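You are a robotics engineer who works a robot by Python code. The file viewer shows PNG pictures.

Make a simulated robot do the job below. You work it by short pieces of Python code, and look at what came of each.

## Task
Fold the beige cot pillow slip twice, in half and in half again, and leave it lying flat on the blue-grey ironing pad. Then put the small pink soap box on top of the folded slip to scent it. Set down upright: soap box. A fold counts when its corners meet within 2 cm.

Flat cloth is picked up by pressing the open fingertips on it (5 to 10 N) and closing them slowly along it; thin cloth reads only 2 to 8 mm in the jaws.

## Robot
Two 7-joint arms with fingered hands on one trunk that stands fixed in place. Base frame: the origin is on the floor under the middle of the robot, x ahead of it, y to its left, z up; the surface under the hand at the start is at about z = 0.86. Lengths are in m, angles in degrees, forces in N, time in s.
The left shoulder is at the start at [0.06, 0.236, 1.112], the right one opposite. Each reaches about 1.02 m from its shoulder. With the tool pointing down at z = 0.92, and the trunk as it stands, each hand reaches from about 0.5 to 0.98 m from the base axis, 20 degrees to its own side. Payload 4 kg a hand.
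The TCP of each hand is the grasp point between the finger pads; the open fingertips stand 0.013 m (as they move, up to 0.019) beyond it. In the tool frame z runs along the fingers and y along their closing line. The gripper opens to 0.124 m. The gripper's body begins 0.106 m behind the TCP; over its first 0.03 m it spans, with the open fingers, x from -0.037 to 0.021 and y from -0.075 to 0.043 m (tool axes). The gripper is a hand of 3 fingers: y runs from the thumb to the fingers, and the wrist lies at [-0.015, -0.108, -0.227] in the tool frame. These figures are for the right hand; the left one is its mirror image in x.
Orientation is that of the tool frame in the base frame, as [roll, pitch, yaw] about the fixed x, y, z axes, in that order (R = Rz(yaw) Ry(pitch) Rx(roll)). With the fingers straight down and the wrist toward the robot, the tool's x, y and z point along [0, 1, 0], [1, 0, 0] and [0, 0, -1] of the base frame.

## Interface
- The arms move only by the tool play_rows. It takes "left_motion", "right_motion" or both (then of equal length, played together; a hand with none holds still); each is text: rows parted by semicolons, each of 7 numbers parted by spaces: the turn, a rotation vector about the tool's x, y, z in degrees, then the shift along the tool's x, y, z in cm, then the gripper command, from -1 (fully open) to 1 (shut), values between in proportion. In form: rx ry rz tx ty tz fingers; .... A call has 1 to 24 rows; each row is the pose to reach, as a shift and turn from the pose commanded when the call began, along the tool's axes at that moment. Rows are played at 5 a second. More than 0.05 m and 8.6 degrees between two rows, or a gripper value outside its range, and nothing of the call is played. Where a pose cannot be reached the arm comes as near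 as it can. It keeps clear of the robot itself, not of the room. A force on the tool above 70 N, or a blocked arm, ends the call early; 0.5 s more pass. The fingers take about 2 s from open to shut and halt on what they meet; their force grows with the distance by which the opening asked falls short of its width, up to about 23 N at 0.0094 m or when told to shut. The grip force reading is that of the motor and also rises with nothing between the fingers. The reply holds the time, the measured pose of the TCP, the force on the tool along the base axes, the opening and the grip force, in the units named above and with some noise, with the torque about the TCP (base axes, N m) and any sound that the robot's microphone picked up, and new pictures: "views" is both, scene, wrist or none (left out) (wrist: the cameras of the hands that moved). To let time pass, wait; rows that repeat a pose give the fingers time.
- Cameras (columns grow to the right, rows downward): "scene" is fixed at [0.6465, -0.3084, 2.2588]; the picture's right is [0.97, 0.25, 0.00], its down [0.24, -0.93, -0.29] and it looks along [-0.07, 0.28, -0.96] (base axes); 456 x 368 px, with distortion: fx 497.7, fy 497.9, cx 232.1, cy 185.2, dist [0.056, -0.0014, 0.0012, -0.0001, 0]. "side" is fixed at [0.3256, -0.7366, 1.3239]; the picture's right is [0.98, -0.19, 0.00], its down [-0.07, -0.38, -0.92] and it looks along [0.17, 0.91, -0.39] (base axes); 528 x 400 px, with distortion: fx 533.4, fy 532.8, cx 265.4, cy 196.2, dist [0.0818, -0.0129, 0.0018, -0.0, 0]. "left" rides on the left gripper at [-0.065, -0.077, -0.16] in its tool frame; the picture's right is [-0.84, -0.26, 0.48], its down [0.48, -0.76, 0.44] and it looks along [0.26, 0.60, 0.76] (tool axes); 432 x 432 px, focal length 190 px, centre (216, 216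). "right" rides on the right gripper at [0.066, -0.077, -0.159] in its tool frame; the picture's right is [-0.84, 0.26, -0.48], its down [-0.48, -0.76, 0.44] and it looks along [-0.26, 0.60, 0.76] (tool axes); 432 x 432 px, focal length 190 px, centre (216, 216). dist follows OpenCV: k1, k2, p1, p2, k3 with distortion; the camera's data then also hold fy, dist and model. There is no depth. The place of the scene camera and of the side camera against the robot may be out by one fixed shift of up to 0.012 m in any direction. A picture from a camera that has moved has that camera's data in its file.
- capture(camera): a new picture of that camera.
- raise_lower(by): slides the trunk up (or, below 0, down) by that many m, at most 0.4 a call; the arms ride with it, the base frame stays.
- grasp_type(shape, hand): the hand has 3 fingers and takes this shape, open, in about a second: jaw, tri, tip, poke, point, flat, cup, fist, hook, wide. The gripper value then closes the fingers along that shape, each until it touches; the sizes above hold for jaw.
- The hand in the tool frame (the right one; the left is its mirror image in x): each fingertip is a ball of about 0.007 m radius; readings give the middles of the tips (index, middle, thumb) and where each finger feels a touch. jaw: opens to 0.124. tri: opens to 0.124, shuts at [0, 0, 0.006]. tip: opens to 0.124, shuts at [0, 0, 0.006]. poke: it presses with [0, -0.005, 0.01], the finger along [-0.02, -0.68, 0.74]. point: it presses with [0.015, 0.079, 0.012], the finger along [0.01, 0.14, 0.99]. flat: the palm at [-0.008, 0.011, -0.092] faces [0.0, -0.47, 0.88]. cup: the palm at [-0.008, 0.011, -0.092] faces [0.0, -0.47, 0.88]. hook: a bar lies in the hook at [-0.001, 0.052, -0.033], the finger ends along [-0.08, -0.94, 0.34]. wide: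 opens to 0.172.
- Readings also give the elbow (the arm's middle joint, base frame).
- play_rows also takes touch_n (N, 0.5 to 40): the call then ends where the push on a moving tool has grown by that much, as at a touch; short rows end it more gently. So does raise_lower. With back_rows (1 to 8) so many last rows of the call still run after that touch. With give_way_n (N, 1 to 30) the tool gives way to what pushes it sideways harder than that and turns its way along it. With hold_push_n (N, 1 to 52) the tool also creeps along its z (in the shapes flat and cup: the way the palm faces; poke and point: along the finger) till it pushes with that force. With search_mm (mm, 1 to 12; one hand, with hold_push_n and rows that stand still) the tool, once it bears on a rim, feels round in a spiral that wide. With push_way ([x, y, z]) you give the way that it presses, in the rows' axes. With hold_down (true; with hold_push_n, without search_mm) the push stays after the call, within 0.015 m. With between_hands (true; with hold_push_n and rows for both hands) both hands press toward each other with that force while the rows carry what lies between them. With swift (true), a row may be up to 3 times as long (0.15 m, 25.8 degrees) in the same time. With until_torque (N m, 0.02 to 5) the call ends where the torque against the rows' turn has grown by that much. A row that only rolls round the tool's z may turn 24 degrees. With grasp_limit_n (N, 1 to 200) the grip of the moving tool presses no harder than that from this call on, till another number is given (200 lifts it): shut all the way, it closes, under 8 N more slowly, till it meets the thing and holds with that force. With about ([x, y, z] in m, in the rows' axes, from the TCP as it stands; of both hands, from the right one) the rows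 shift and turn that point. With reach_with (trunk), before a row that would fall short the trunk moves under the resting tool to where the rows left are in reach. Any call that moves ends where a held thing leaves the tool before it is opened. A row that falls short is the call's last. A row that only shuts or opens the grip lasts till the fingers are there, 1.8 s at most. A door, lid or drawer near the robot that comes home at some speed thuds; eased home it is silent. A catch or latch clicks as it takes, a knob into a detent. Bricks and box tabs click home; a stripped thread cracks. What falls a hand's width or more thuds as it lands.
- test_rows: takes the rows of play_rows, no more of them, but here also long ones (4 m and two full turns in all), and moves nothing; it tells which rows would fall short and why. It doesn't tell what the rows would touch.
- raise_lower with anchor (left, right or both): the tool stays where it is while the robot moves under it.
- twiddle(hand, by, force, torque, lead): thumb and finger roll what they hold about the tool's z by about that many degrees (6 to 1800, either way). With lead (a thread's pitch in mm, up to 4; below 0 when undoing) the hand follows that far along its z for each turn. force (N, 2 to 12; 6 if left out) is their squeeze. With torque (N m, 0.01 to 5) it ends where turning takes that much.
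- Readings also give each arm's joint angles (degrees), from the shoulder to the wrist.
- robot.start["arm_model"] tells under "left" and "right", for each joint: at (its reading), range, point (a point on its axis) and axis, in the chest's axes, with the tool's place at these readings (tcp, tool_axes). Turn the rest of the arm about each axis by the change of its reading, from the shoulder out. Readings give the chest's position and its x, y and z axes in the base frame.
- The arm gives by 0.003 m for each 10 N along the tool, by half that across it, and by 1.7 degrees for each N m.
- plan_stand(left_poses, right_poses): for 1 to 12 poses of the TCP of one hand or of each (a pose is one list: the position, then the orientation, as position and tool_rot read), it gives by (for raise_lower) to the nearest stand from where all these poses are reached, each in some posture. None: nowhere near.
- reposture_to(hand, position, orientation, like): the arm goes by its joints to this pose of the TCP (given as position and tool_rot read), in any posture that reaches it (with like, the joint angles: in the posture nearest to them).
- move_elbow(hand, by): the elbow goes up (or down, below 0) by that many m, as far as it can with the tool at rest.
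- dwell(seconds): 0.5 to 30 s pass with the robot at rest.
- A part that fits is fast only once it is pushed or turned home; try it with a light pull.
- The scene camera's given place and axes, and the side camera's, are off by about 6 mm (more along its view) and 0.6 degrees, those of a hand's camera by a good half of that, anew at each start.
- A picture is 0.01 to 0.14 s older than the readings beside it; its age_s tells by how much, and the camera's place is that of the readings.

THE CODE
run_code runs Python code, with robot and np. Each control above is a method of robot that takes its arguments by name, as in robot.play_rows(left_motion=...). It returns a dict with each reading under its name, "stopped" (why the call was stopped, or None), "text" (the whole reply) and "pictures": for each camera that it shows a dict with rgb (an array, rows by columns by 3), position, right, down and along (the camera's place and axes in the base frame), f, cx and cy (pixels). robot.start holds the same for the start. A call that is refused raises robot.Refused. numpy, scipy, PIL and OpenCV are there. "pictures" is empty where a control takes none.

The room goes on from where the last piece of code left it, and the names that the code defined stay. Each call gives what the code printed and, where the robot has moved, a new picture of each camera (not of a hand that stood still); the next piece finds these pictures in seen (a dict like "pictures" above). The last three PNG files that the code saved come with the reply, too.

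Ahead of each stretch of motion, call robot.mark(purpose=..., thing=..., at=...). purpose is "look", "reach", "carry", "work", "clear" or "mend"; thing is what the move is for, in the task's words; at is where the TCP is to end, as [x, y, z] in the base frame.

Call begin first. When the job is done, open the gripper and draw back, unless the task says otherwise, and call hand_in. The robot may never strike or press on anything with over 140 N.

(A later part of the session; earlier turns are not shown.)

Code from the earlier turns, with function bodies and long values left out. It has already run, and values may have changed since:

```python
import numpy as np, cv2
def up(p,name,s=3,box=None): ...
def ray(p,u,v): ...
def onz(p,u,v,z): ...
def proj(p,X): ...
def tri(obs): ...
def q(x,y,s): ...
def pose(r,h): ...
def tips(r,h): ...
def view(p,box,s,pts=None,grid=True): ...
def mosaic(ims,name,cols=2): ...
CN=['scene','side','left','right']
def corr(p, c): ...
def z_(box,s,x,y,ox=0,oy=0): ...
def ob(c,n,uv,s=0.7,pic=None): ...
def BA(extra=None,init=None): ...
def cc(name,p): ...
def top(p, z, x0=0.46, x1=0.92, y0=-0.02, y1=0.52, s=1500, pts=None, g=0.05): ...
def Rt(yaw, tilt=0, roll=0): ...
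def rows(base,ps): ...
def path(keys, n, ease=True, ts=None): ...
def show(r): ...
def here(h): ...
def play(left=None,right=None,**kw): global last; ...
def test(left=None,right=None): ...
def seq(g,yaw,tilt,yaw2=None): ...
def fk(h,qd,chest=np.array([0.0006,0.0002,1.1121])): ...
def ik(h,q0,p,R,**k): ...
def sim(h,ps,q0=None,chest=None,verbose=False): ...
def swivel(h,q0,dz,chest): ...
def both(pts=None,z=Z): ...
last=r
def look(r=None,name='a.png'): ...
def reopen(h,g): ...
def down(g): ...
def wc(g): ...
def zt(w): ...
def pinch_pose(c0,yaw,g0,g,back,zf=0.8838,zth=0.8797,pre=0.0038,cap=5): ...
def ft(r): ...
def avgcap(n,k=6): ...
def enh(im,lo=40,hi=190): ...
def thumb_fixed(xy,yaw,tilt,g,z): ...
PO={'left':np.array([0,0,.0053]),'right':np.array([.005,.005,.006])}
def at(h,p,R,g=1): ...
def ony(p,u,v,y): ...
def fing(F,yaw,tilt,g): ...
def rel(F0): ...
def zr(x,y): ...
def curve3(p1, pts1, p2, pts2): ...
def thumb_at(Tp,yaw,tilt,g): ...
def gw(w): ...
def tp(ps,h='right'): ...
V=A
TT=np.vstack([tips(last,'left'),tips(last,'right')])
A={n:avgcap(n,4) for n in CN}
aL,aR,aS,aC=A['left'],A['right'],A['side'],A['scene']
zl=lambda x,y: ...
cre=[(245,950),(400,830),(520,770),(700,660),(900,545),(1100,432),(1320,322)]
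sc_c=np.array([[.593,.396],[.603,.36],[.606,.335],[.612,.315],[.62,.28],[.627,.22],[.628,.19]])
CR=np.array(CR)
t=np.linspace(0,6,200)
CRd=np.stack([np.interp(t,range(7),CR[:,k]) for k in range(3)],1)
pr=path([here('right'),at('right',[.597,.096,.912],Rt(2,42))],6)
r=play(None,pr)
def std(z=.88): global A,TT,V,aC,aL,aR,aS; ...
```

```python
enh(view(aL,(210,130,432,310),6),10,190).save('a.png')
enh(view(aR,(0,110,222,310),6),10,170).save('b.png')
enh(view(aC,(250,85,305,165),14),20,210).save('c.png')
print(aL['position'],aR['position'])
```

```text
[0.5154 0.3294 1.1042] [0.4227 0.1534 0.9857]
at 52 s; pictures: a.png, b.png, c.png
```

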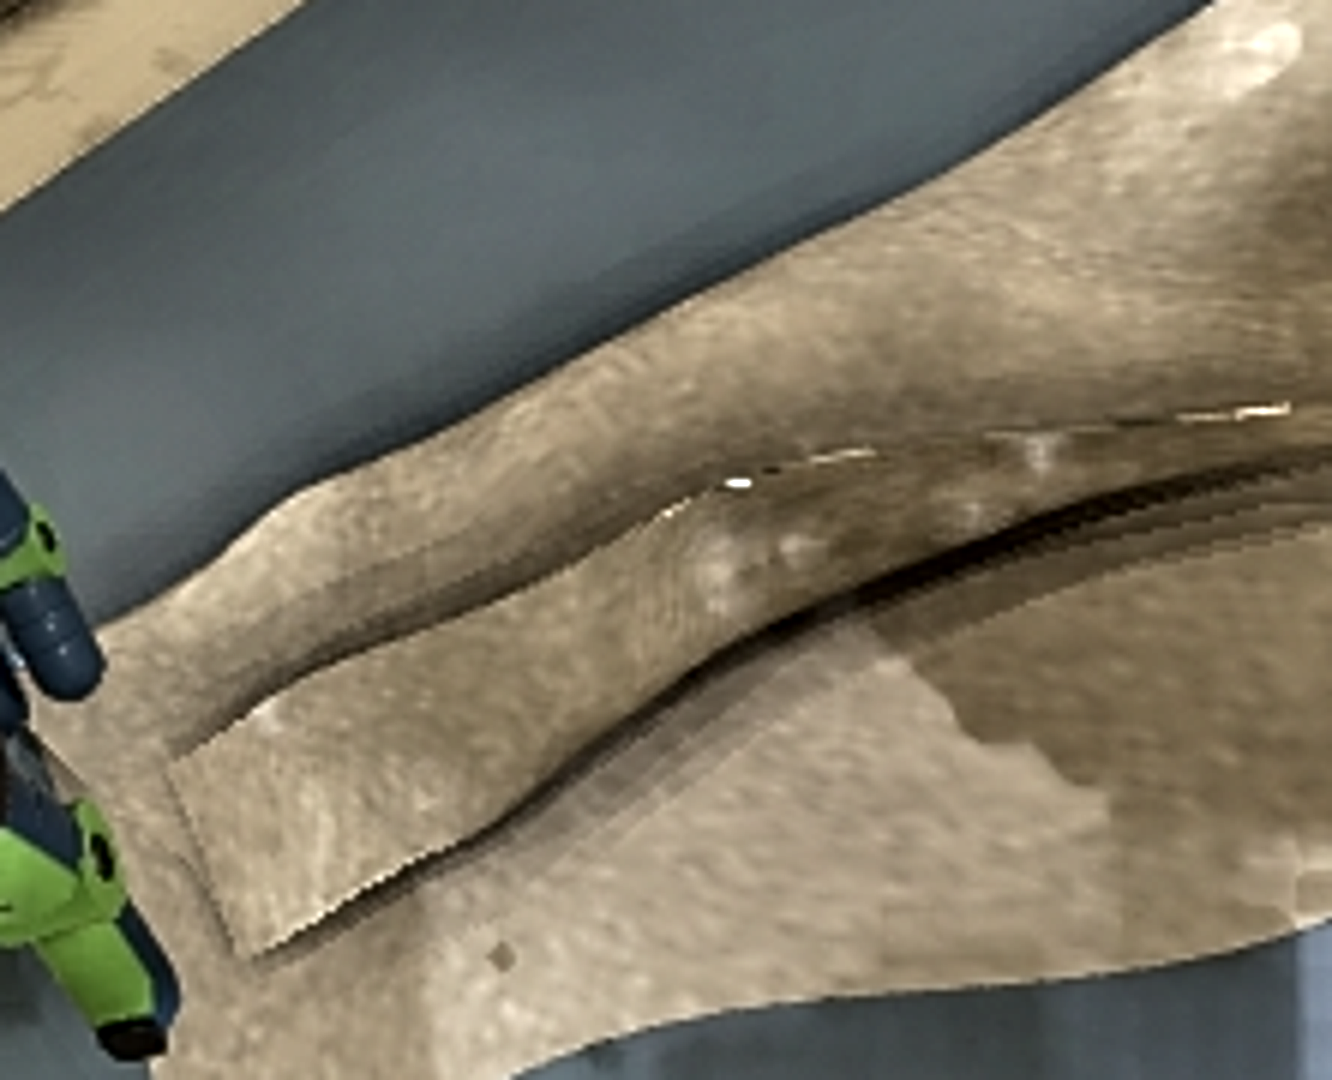

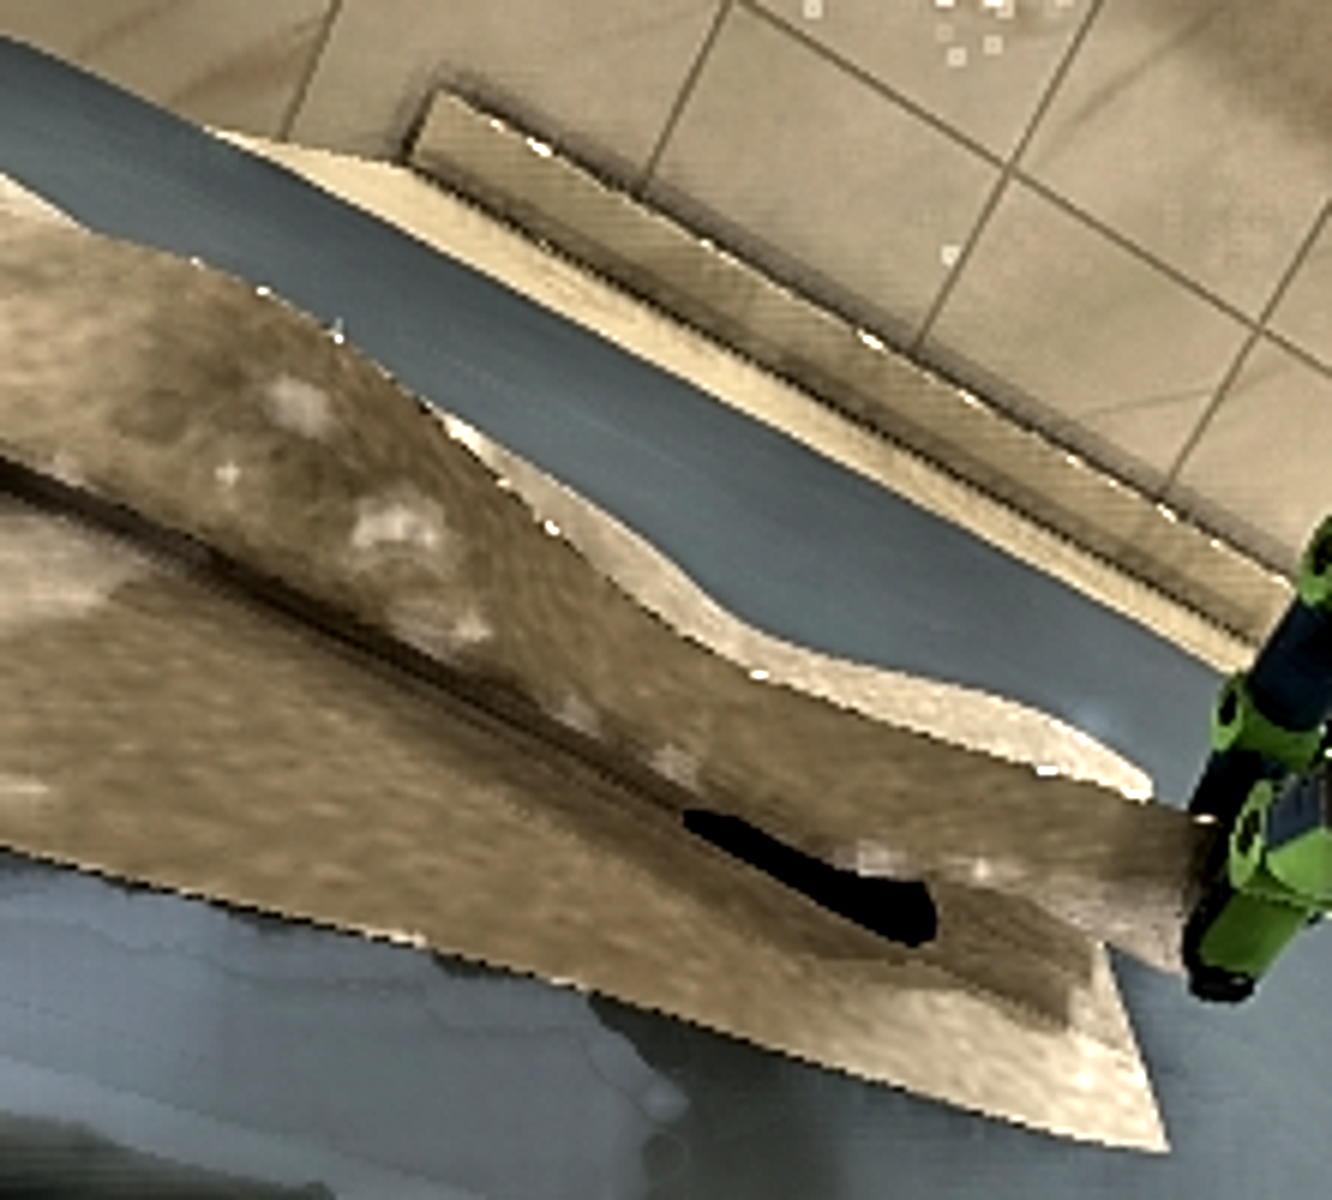

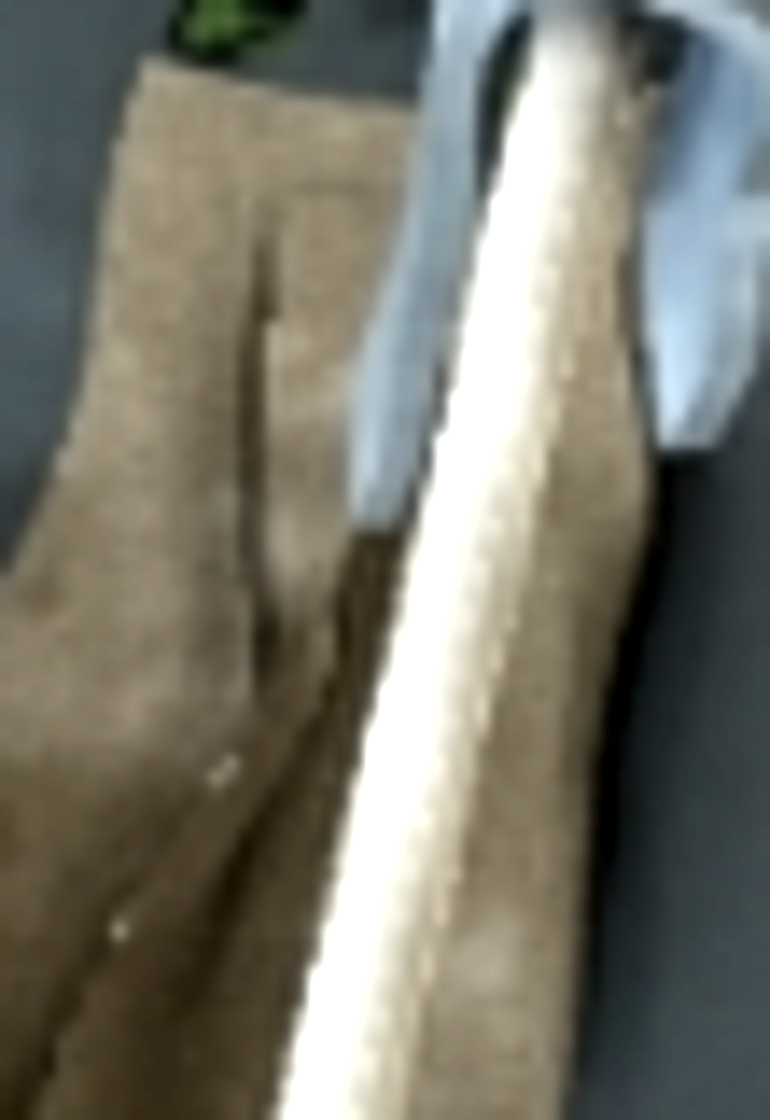

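```python
zr=lambda x,y:z_((0,110),6,x,y)
eL=[zl(*p) for p in[(168,768),(300,680),(420,630),(560,567),(670,512),(740,483),(870,452),(1040,428),(1280,408)]]
eR=[zr(*p) for p in[(0,215),(90,230),(195,262),(262,290),(338,337),(430,405),(550,527),(660,617),(760,675),(900,727),(1047,770),(1205,820)]]
def curve3(p1,pts1,p2,pts2,z0=.865,z1=.95):
    c2=np.array(pts2,float);t=np.linspace(0,len(c2)-1,600);c2=np.stack([np.interp(t,range(len(c2)),c2[:,k]) for k in(0,1)],1)
    for uv in pts1:
        zs=np.arange(z0,z1,.0005);Xs=np.array([onz(p1,*uv,z) for z in zs]);u=proj(p2,Xs)
        d=np.linalg.norm(u[:,None]-c2[None],axis=2).min(1);i=d.argmin();print(Xs[i],round(d[i],2))
curve3(aL,eL,aR,eR)
for uv in eL[:4]: print([onz(aL,*uv,z).round(3).tolist() for z in(.885,.895,.905,.915)])
```

```text
[0.6449 0.4075 0.865 ] 103.15
[0.6522 0.3702 0.865 ] 47.12
[0.6407 0.3396 0.884 ] 20.75
[0.6284 0.3114 0.906 ] 0.2
[0.6261 0.292  0.912 ] 0.07
[0.6246 0.2809 0.914 ] 0.11
[0.6196 0.2633 0.915 ] 0.2
[0.6121 0.2436 0.9145] 0.16
[0.6026 0.2186 0.9105] 0.23
[[0.634, 0.401, 0.885], [0.629, 0.398, 0.895], [0.623, 0.394, 0.905], [0.618, 0.391, 0.915]]
[[0.641, 0.367, 0.885], [0.635, 0.365, 0.895], [0.629, 0.363, 0.905], [0.624, 0.362, 0.915]]
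[[0.64, 0.34, 0.885], [0.634, 0.339, 0.895], [0.629, 0.339, 0.905], [0.623, 0.338, 0.915]]
[[0.64, 0.31, 0.885], [0.635, 0.31, 0.895], [0.629, 0.311, 0.905], [0.623, 0.312, 0.915]]
at 52 s; pictures: none, as the robot has not moved
```

```python
g0=thumb_at([.603,.343,.897],3,-11,gw(.052));print(tp(g0,'left'))
robot.mark(purpose='mend',thing='raised left part of the edge of the pillow slip',at=[0.613,0.343,0.902])
hov=(g0[0]+[0,.004,.03],Rt(3,-7),g0[2])
pl=path([here('left'),hov,g0],9,ts=[0,.62,1])
r=play(pl,None);ft(r)
std()
enh(view(aL,(170,190,330,330),7,TT[:3]),10,190).save('a.png')
```

```text
[[0.6548 0.3377 0.8891]
 [0.6539 0.3547 0.8891]
 [0.603  0.343  0.897 ]]
t 54.4 stopped None
left [0.6291, 0.3443, 0.8959] [-169.0, 0.3, 92.8] F [0.2, -0.1, 0.7] w 0.0387 gf 0.0 
    tips [[-0.008, 0.0253, 0.0046], [0.0087, 0.0259, 0.0052], [-0.0002, -0.0267, 0.0085]] q [2.1, 31.3, -11.9, 107.4, -33.5, 13.9, 18.1] elb [0.302, 0.3627, 1.406]
right [0.592, 0.0957, 0.9161] [138.6, -0.3, 92.4] F [0.4, -0.3, -0.1] w 0.0016 gf 22.8 
    tips [[0.0091, 0.0084, 0.0049], [-0.0086, 0.0075, 0.0034], [-0.0005, -0.0051, 0.007]] q [-36.3, 58.1, 4.2, 122.8, -139.3, 81.5, 157.7] elb [0.348, -0.0975, 1.348]
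left mean None tq [0.03, 0.04, 0.0] touch None
right mean None tq [0.02, -0.03, 0.0] touch None
[[0.6534 0.3374 0.8866]
 [0.6531 0.3541 0.8858]
 [0.6013 0.3427 0.8927]
 [0.6012 0.1052 0.918 ]
 [0.6002 0.0874 0.9185]
 [0.5928 0.0953 0.9075]]
at 54 s; pictures: scene, left, side, b.png, c.png, a.png
```

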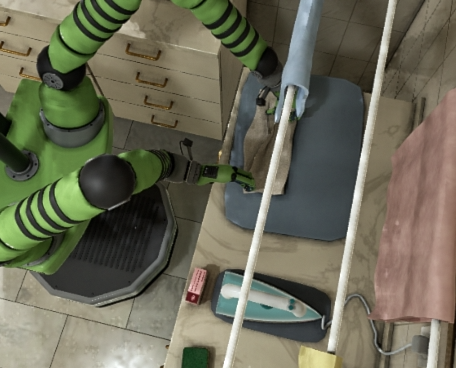

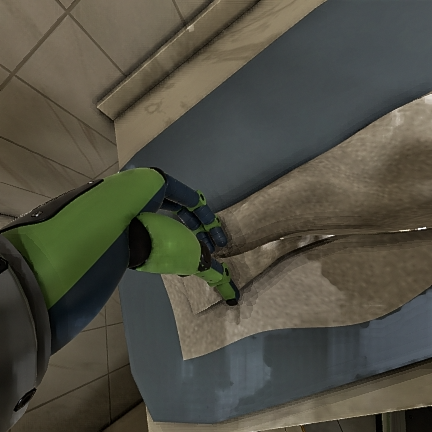

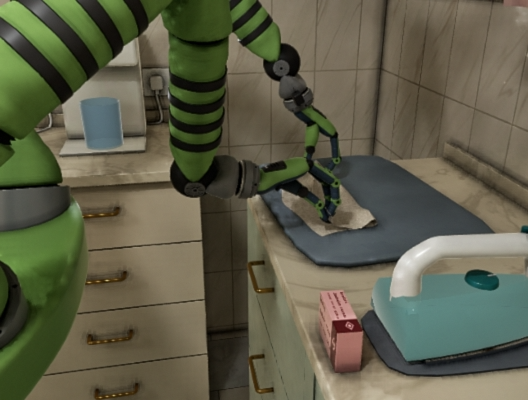

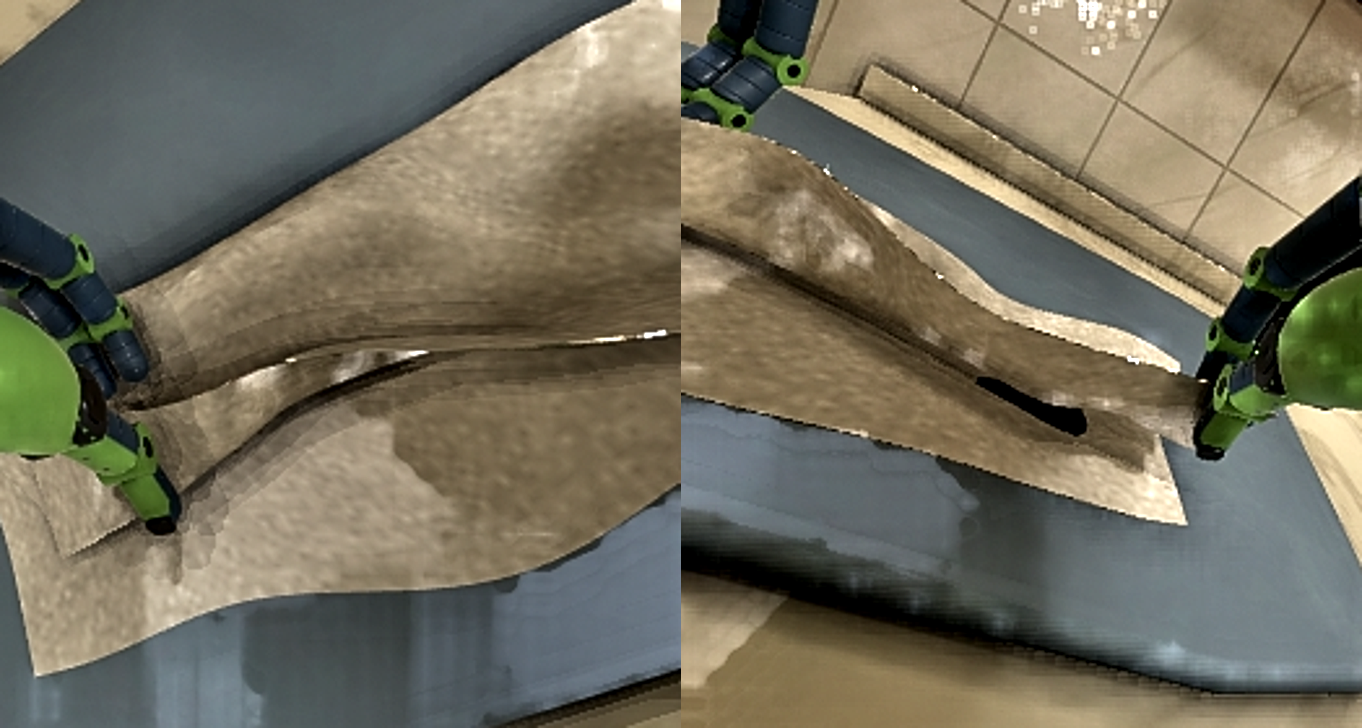

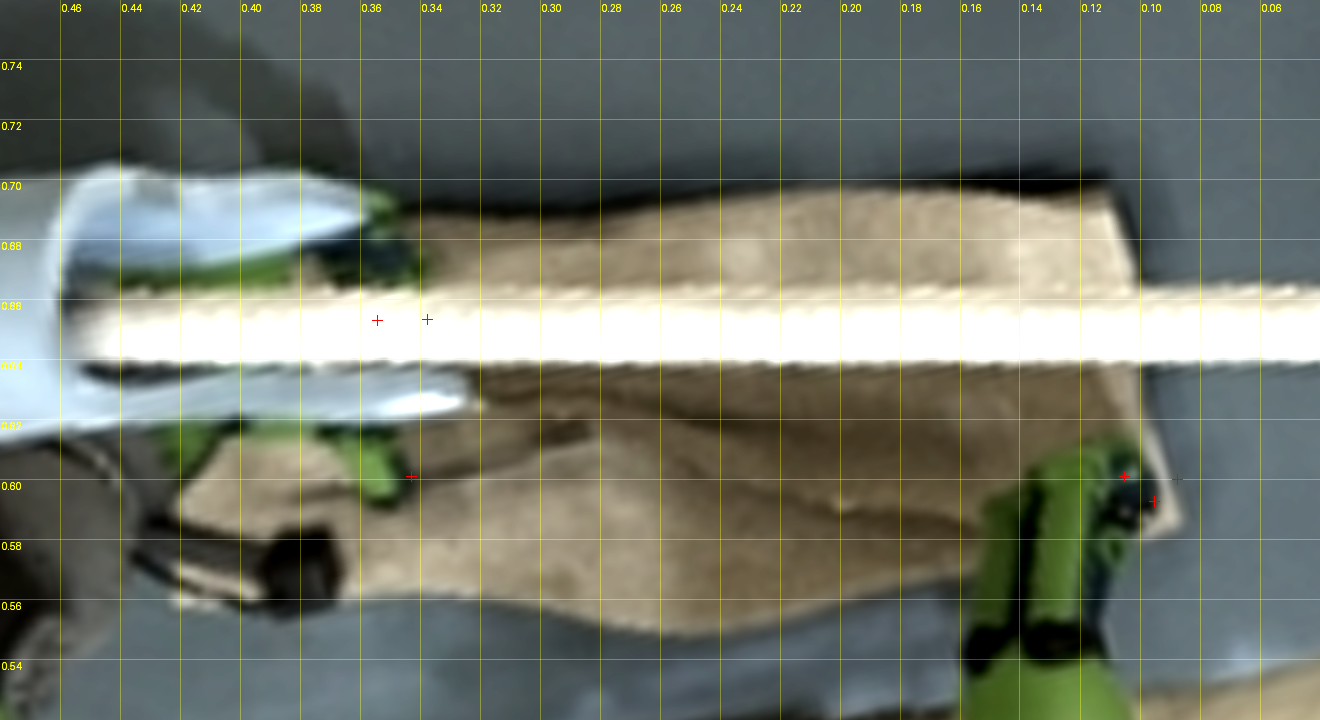

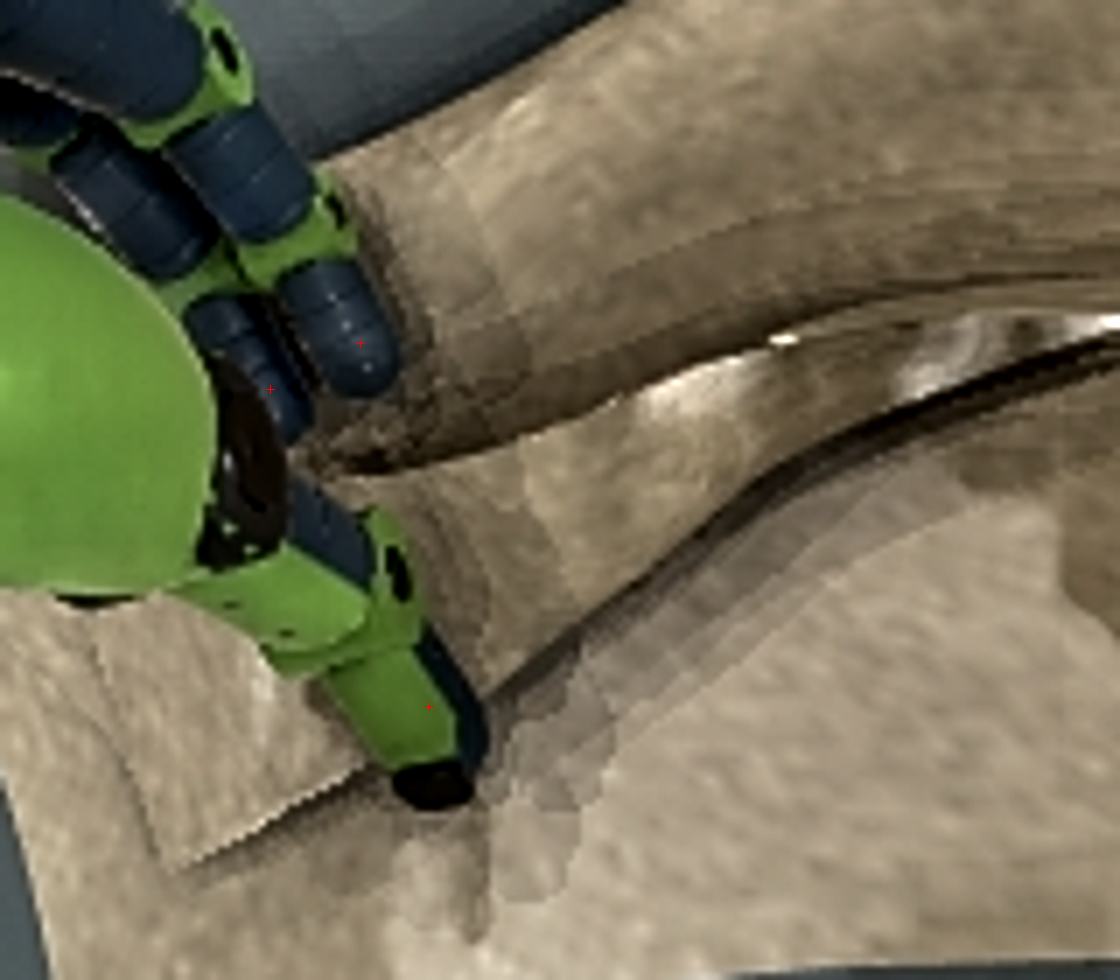

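```python
for xy in[(310,470),(370,476),(440,465),(520,438),(620,400)]:
    print([onz(aL,*z_((170,190),7,*xy),z).round(4).tolist() for z in(.885,.895,.905)])
```

```text
[[0.6391, 0.3521, 0.885], [0.6364, 0.348, 0.895], [0.6336, 0.3439, 0.905]]
[[0.6346, 0.3433, 0.885], [0.6321, 0.3397, 0.895], [0.6296, 0.336, 0.905]]
[[0.632, 0.3325, 0.885], [0.6296, 0.3295, 0.895], [0.6273, 0.3264, 0.905]]
[[0.631, 0.32, 0.885], [0.6287, 0.3176, 0.895], [0.6264, 0.3152, 0.905]]
[[0.6303, 0.3047, 0.885], [0.6281, 0.3032, 0.895], [0.6258, 0.3017, 0.905]]
at 54 s; pictures: none, as the robot has not moved
```

```python
robot.mark(purpose='mend',thing='grip the edge of the pillow slip with the left hand',at=[0.612,0.343,0.903])
ws=[.046,.040,.034,.028,.023,.0185,.0145,.0145,.0145]
pl=[thumb_at([.603,.343,z],3,t,gw(w)) for w,z,t in zip(ws,[.896,.8955,.896,.897,.898,.899,.900,.900,.900],[-11,-11,-11,-10,-8,-6,-4,-4,-4])]
r=play(pl,None);ft(r)
std()
enh(view(aL,(170,190,330,330),7,TT[:3]),10,190).save('a.png')
```

```text
t 56.8 stopped None
left [0.6111, 0.3439, 0.9062] [-176.1, 0.1, 92.9] F [0.5, 0.6, 0.0] w 0.0 gf 22.8 
    tips [[-0.008, 0.0054, 0.0058], [0.0088, 0.005, 0.0055], [0.0005, -0.0065, 0.0073]] q [-8.7, 28.4, -25.7, 116.5, -36.9, 0.3, 23.3] elb [0.2817, 0.333, 1.4318]
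right [0.592, 0.0957, 0.9161] [138.6, -0.3, 92.4] F [0.4, -1.5, -0.4] w 0.0016 gf 22.9 
    tips [[0.0091, 0.0084, 0.0049], [-0.0086, 0.0075, 0.0034], [-0.0005, -0.0051, 0.007]] q [-36.3, 58.1, 4.2, 122.7, -139.3, 81.5, 157.7] elb [0.348, -0.0975, 1.348]
left mean [-0.03, 0.05, -0.18] tq [-0.02, -0.02, 0.01] touch None
right mean [0.21, -0.08, -0.1] tq [-0.03, -0.02, -0.02] touch None
[[0.6165 0.3362 0.9001]
 [0.6153 0.3529 0.9004]
 [0.6041 0.344  0.8994]
 [0.6012 0.1052 0.918 ]
 [0.6002 0.0874 0.9185]
 [0.5928 0.0953 0.9075]]
at 57 s; pictures: scene, left, side, b.png, c.png, a.png
```

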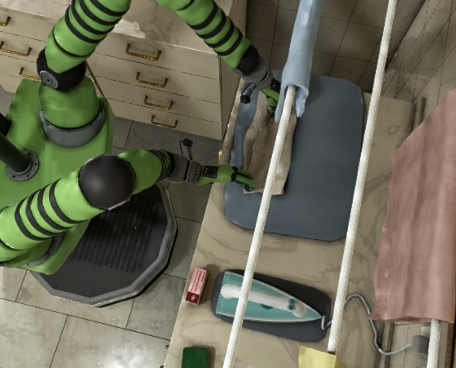

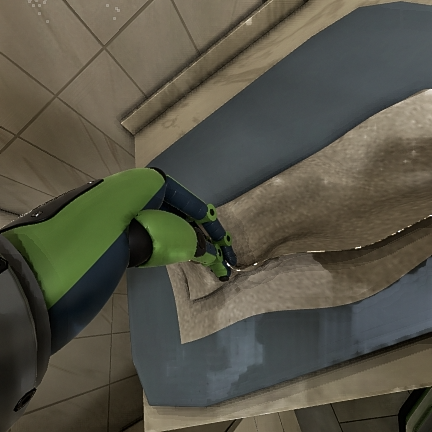

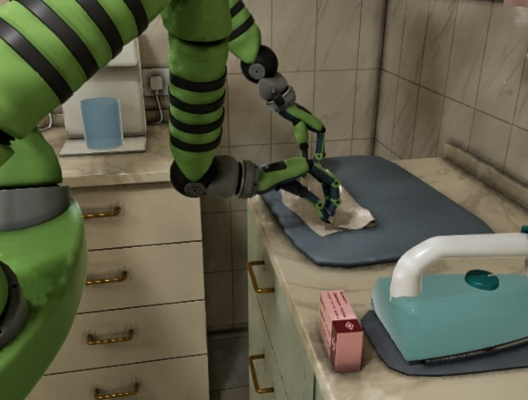

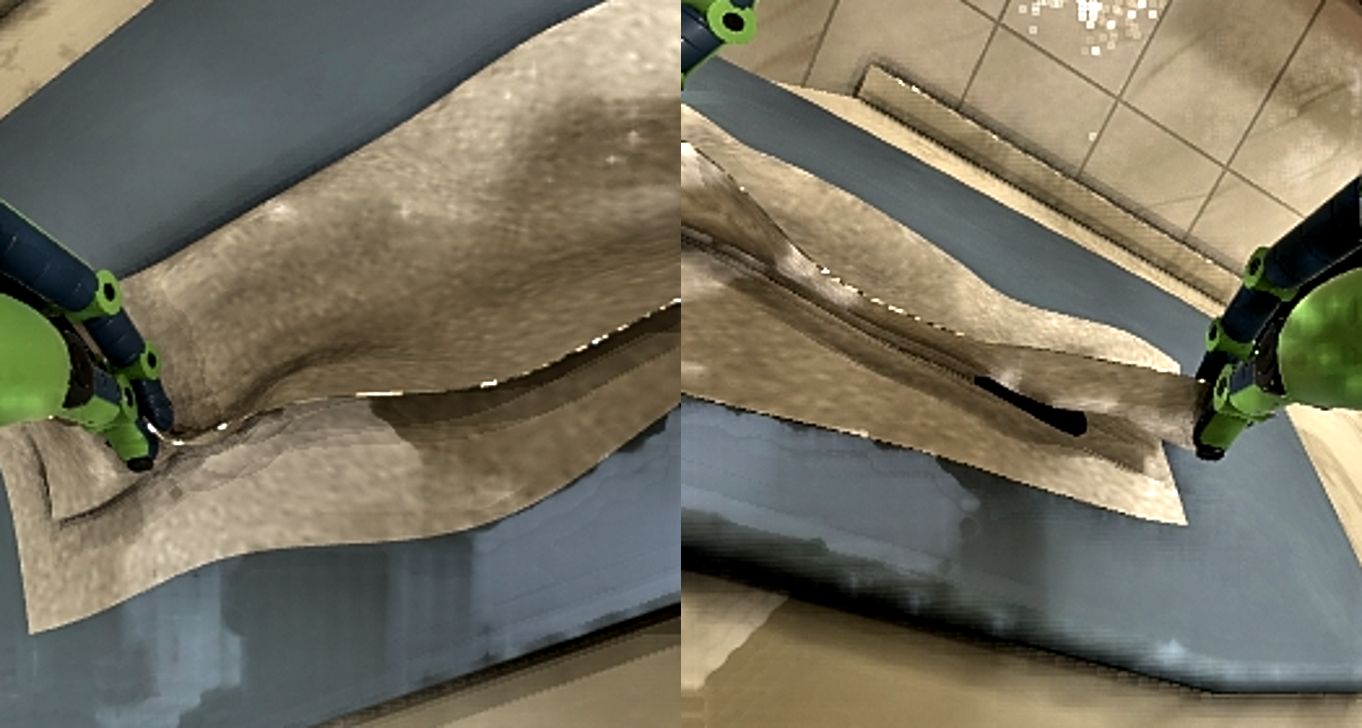

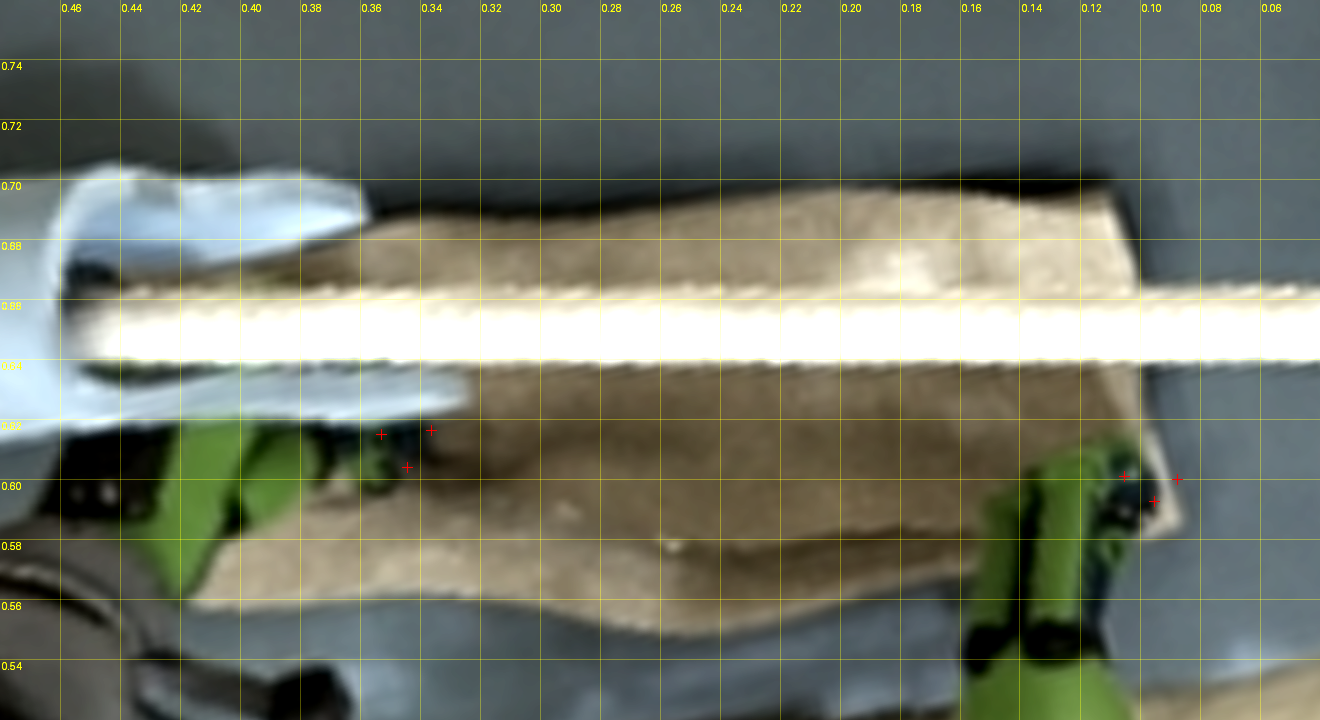

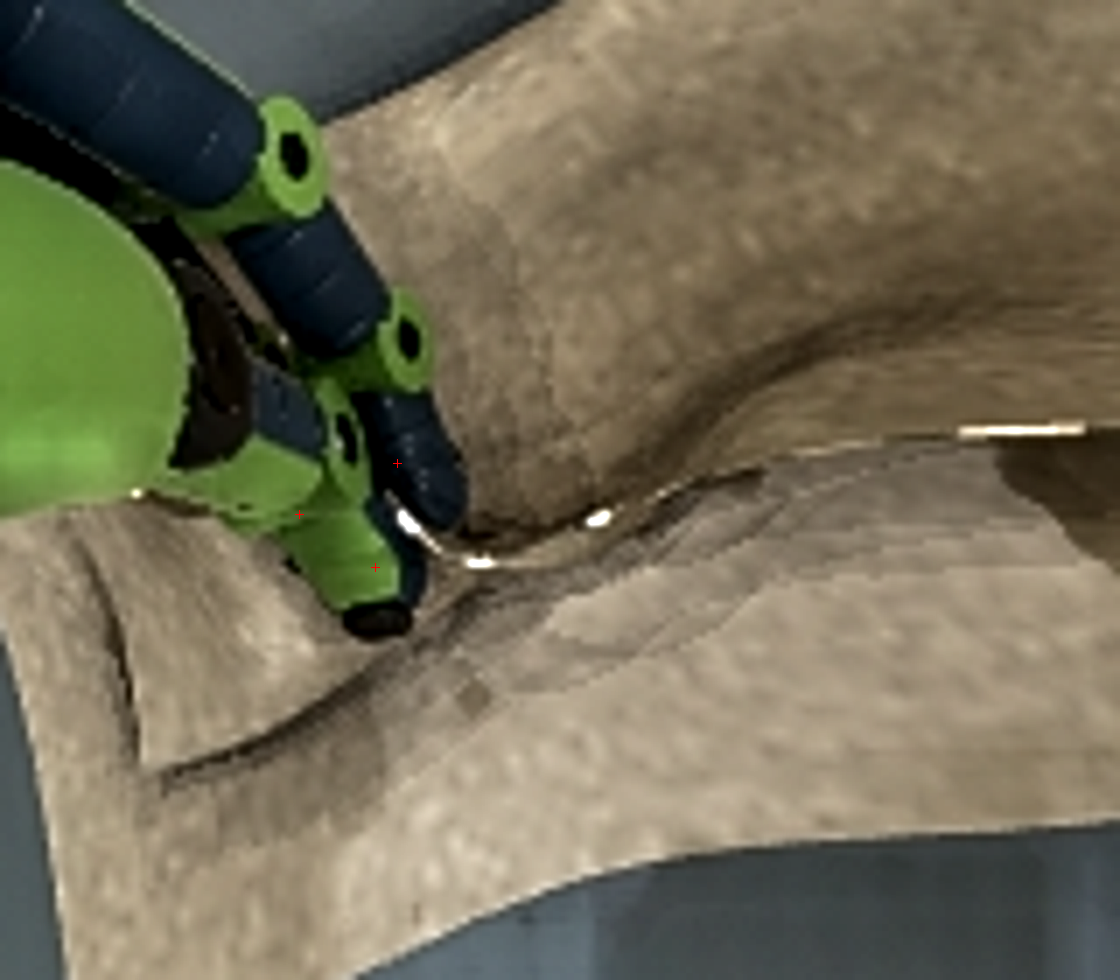

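```python
PO['left']=np.array([0,0,.0063])
robot.mark(purpose='work',thing='lay the far edge of the pillow slip on its near edge',at=[0.578,0.362,0.90])
pl=path([here('left'),at('left',[.596,.352,.906],Rt(3,20)),at('left',[.581,.361,.896],Rt(3,46))],9,ts=[0,.5,1])
pr=path([here('right'),at('right',[.612,.098,.895],Rt(3,47))],9)
test(pl,pr)
r=play(pl,pr);ft(r)
std()
```

```text
every row is in reach
left fingertips at the last pose, as now bent (base frame): [[0.582, 0.352, 0.897], [0.584, 0.372, 0.899], [0.579, 0.363, 0.892]]
right fingertips at the last pose, as now bent (base frame): [[0.616, 0.106, 0.9], [0.616, 0.09, 0.9], [0.609, 0.098, 0.889]]
t 59.8 stopped None
left [0.5766, 0.3601, 0.8994] [133.6, 0.1, 92.9] F [1.4, -6.2, -0.7] w 0.0 gf 22.8 
    tips [[-0.011, 0.0004, 0.0045], [0.0072, 0.005, 0.0068], [0.0035, -0.0042, 0.0061]] q [-10.4, 49.7, -44.2, 141.1, -17.0, -95.6, 10.3] elb [0.3804, 0.2885, 1.3421]
right [0.6074, 0.0999, 0.8985] [133.4, 0.0, 93.1] F [-0.4, 6.2, 0.6] w 0.0016 gf 22.9 
    tips [[0.0091, 0.0084, 0.0049], [-0.0086, 0.0075, 0.0034], [-0.0005, -0.0051, 0.007]] q [-36.3, 63.6, 1.9, 119.9, -143.7, 86.8, 160.7] elb [0.361, -0.0747, 1.3223]
left mean None tq [-0.06, 0.05, 0.07] touch None
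right mean None tq [0.04, 0.03, 0.03] touch None
[[0.5807 0.3493 0.8966]
 [0.5846 0.3677 0.8983]
 [0.5779 0.3637 0.8921]
 [0.6162 0.1095 0.9012]
 [0.6155 0.0917 0.9016]
 [0.609  0.0995 0.89  ]]
at 60 s; pictures: scene, right, left, side, a.png, b.png, c.png
```

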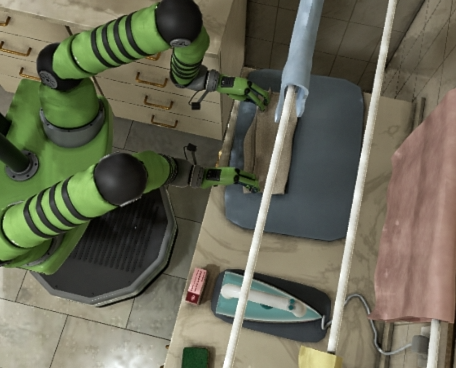

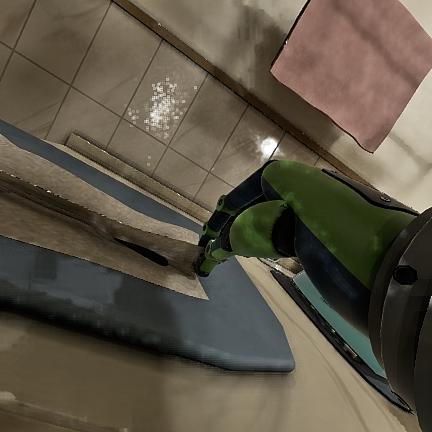

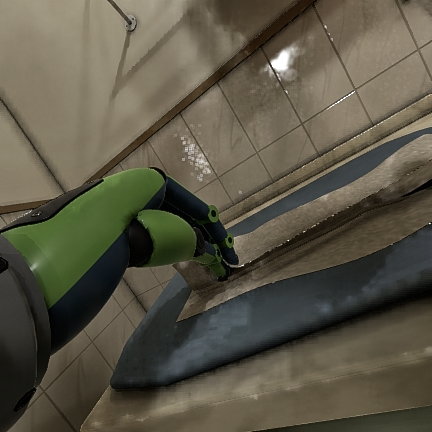

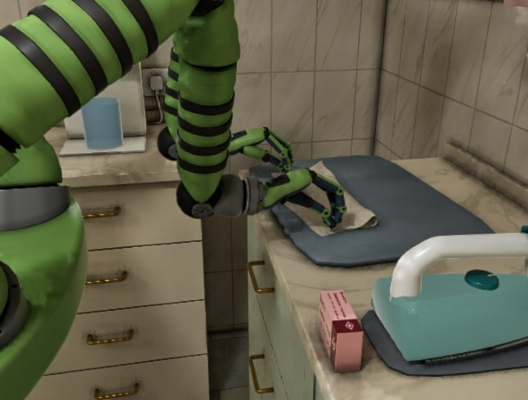

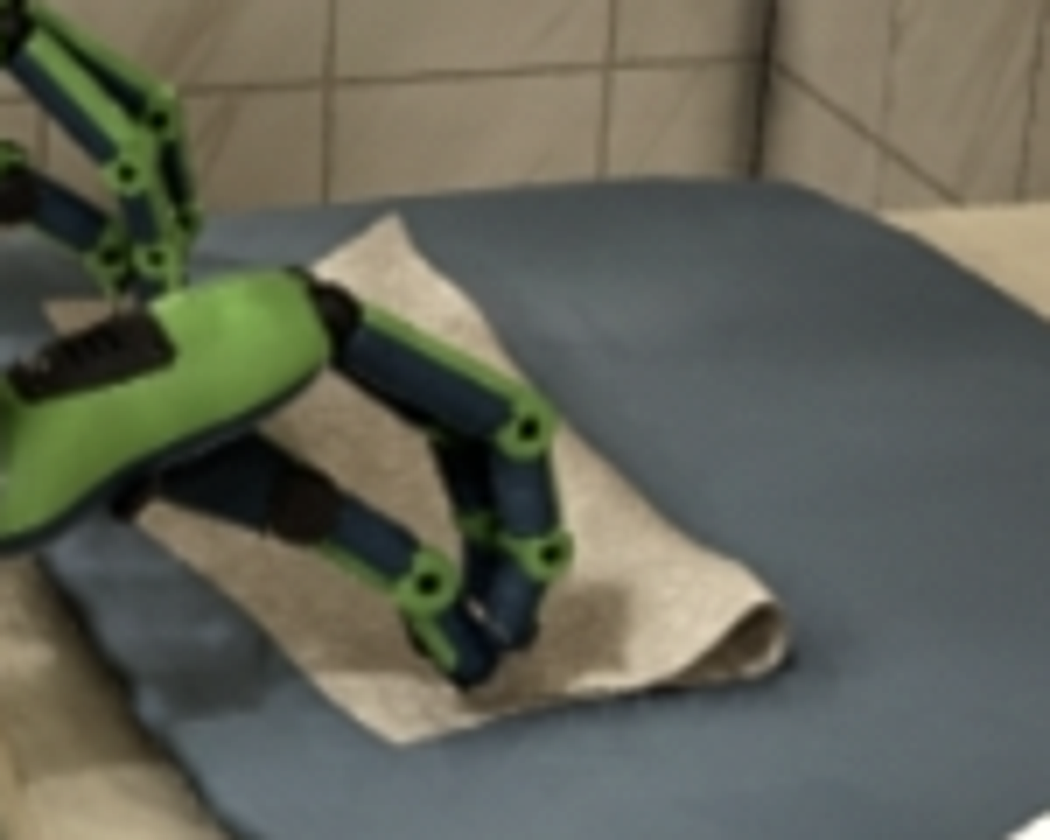

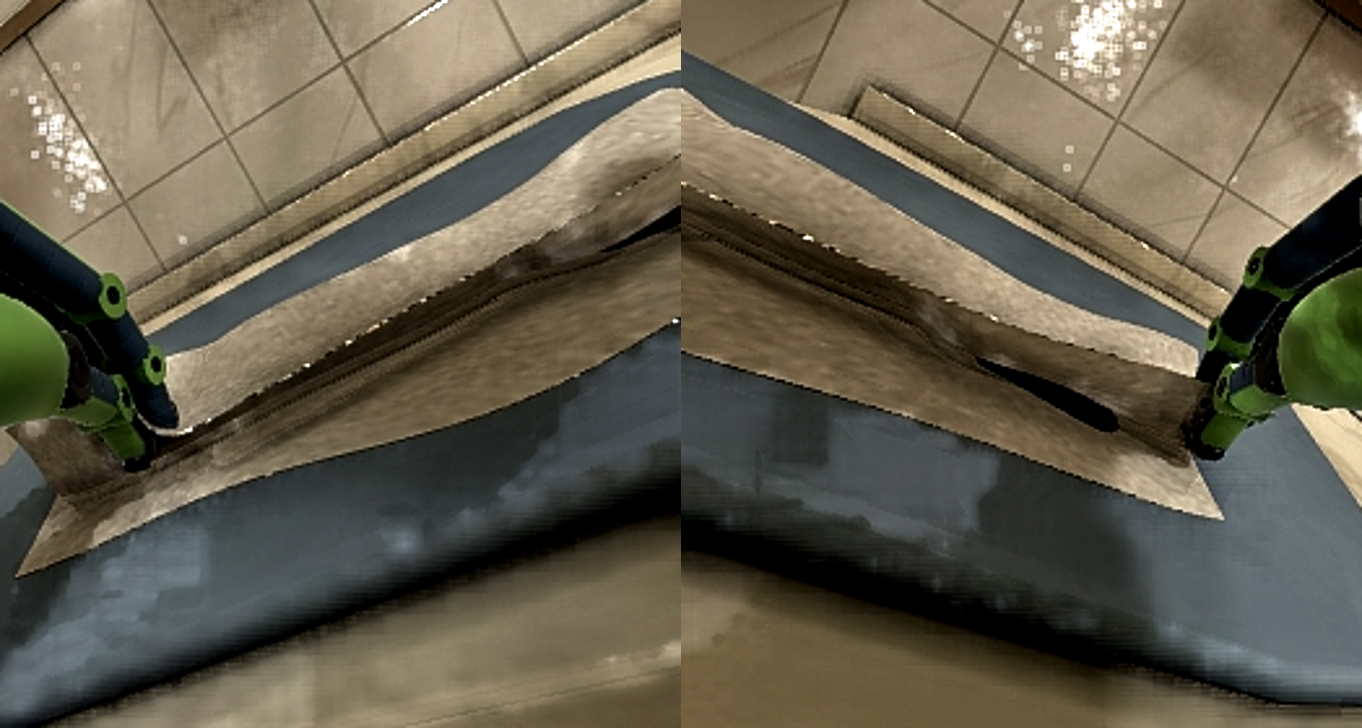

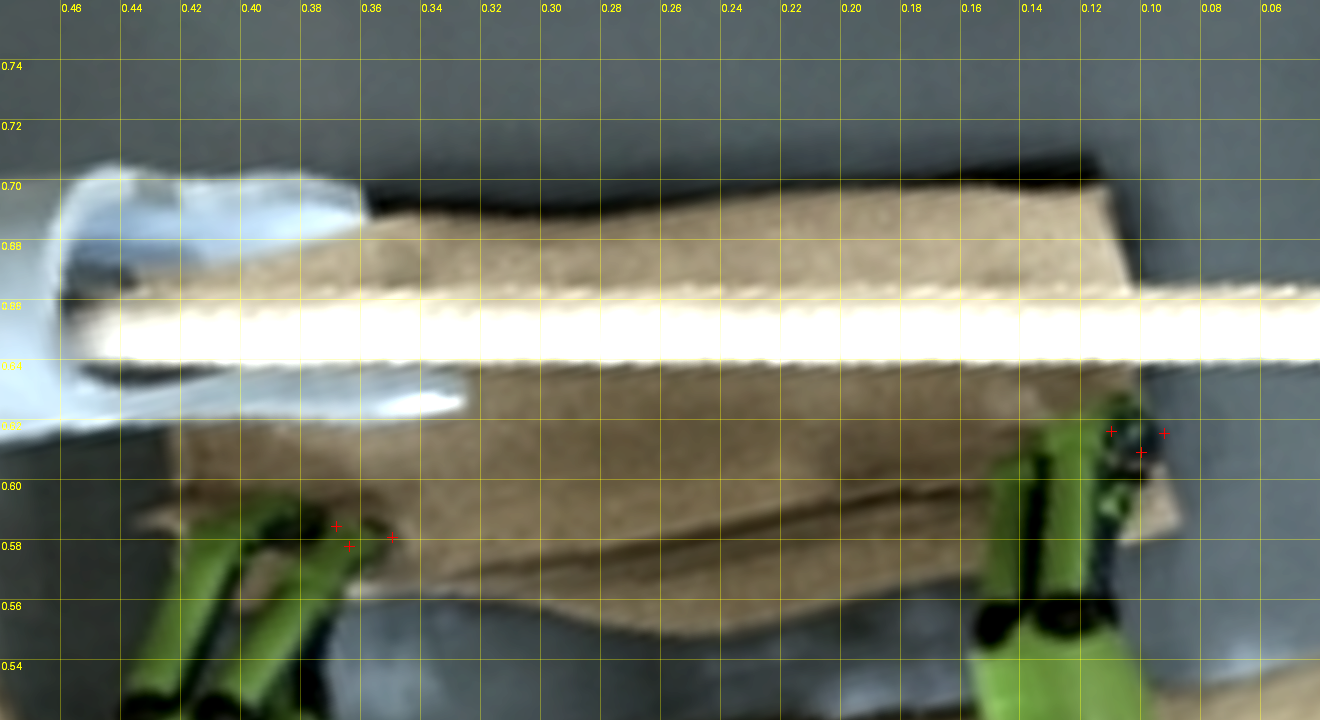

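```python
robot.mark(purpose='clear',thing='let go of the once-folded pillow slip',at=[0.58,0.10,0.96])
g=gw(.032)
def relseq(Tp,dy):
    x,y,z=Tp
    return [thumb_at([x-.001,y,z],3,46,gw(.022)),thumb_at([x-.003,y,z],3,46,g),thumb_at([x-.008,y+dy*.1,z],3,45,g),thumb_at([x-.02,y+dy*.4,z+.003],3,41,g),thumb_at([x-.035,y+dy*.8,z+.009],3,35,g),
      thumb_at([x-.048,y+dy,z+.019],3,28,g),thumb_at([x-.054,y+dy,z+.034],3,21,g),thumb_at([x-.052,y+dy,z+.05],3,14,g),thumb_at([x-.047,y+dy,z+.062],3,9,g)]
pl=relseq([.578,.361,.891],.035);pr=relseq([.609,.099,.889],0)
test(pl,pr)
r=play(pl,pr);ft(r)
std()
```

```text
every row is in reach
left fingertips at the last pose, as now bent (base frame): [[0.547, 0.387, 0.957], [0.552, 0.405, 0.956], [0.543, 0.4, 0.955]]
right fingertips at the last pose, as now bent (base frame): [[0.586, 0.108, 0.957], [0.586, 0.092, 0.957], [0.573, 0.099, 0.952]]
t 62.5 stopped None
left [0.5459, 0.3977, 0.9614] [170.8, 0.1, 92.8] F [-1.2, -0.3, -0.8] w 0.0192 gf 0.0 
    tips [[-0.008, 0.0162, 0.0051], [0.0095, 0.0158, 0.0038], [-0.0004, -0.0167, 0.008]] q [-30.1, 18.7, -58.8, 131.9, -48.0, -20.8, 28.0] elb [0.2063, 0.3223, 1.4748]
right [0.5765, 0.0993, 0.9601] [171.6, 0.1, 93.3] F [0.2, -0.4, -0.4] w 0.0186 gf 0.1 
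    tips [[0.008, 0.0152, 0.0043], [-0.0089, 0.0161, 0.0048], [0.0001, -0.0169, 0.0081]] q [-31.6, 42.7, 10.0, 112.9, -101.4, 44.0, 116.7] elb [0.3115, -0.174, 1.415]
left mean None tq [0.02, -0.02, 0.02] touch None
right mean None tq [0.0, -0.01, -0.01] touch None
[[0.5631 0.3905 0.959 ]
 [0.5616 0.408  0.9602]
 [0.5307 0.3965 0.9508]
 [0.5917 0.1082 0.9581]
 [0.5936 0.0914 0.9577]
 [0.561  0.0985 0.9496]]
at 62 s; pictures: scene, right, left, side, a.png, b.png, c.png
```

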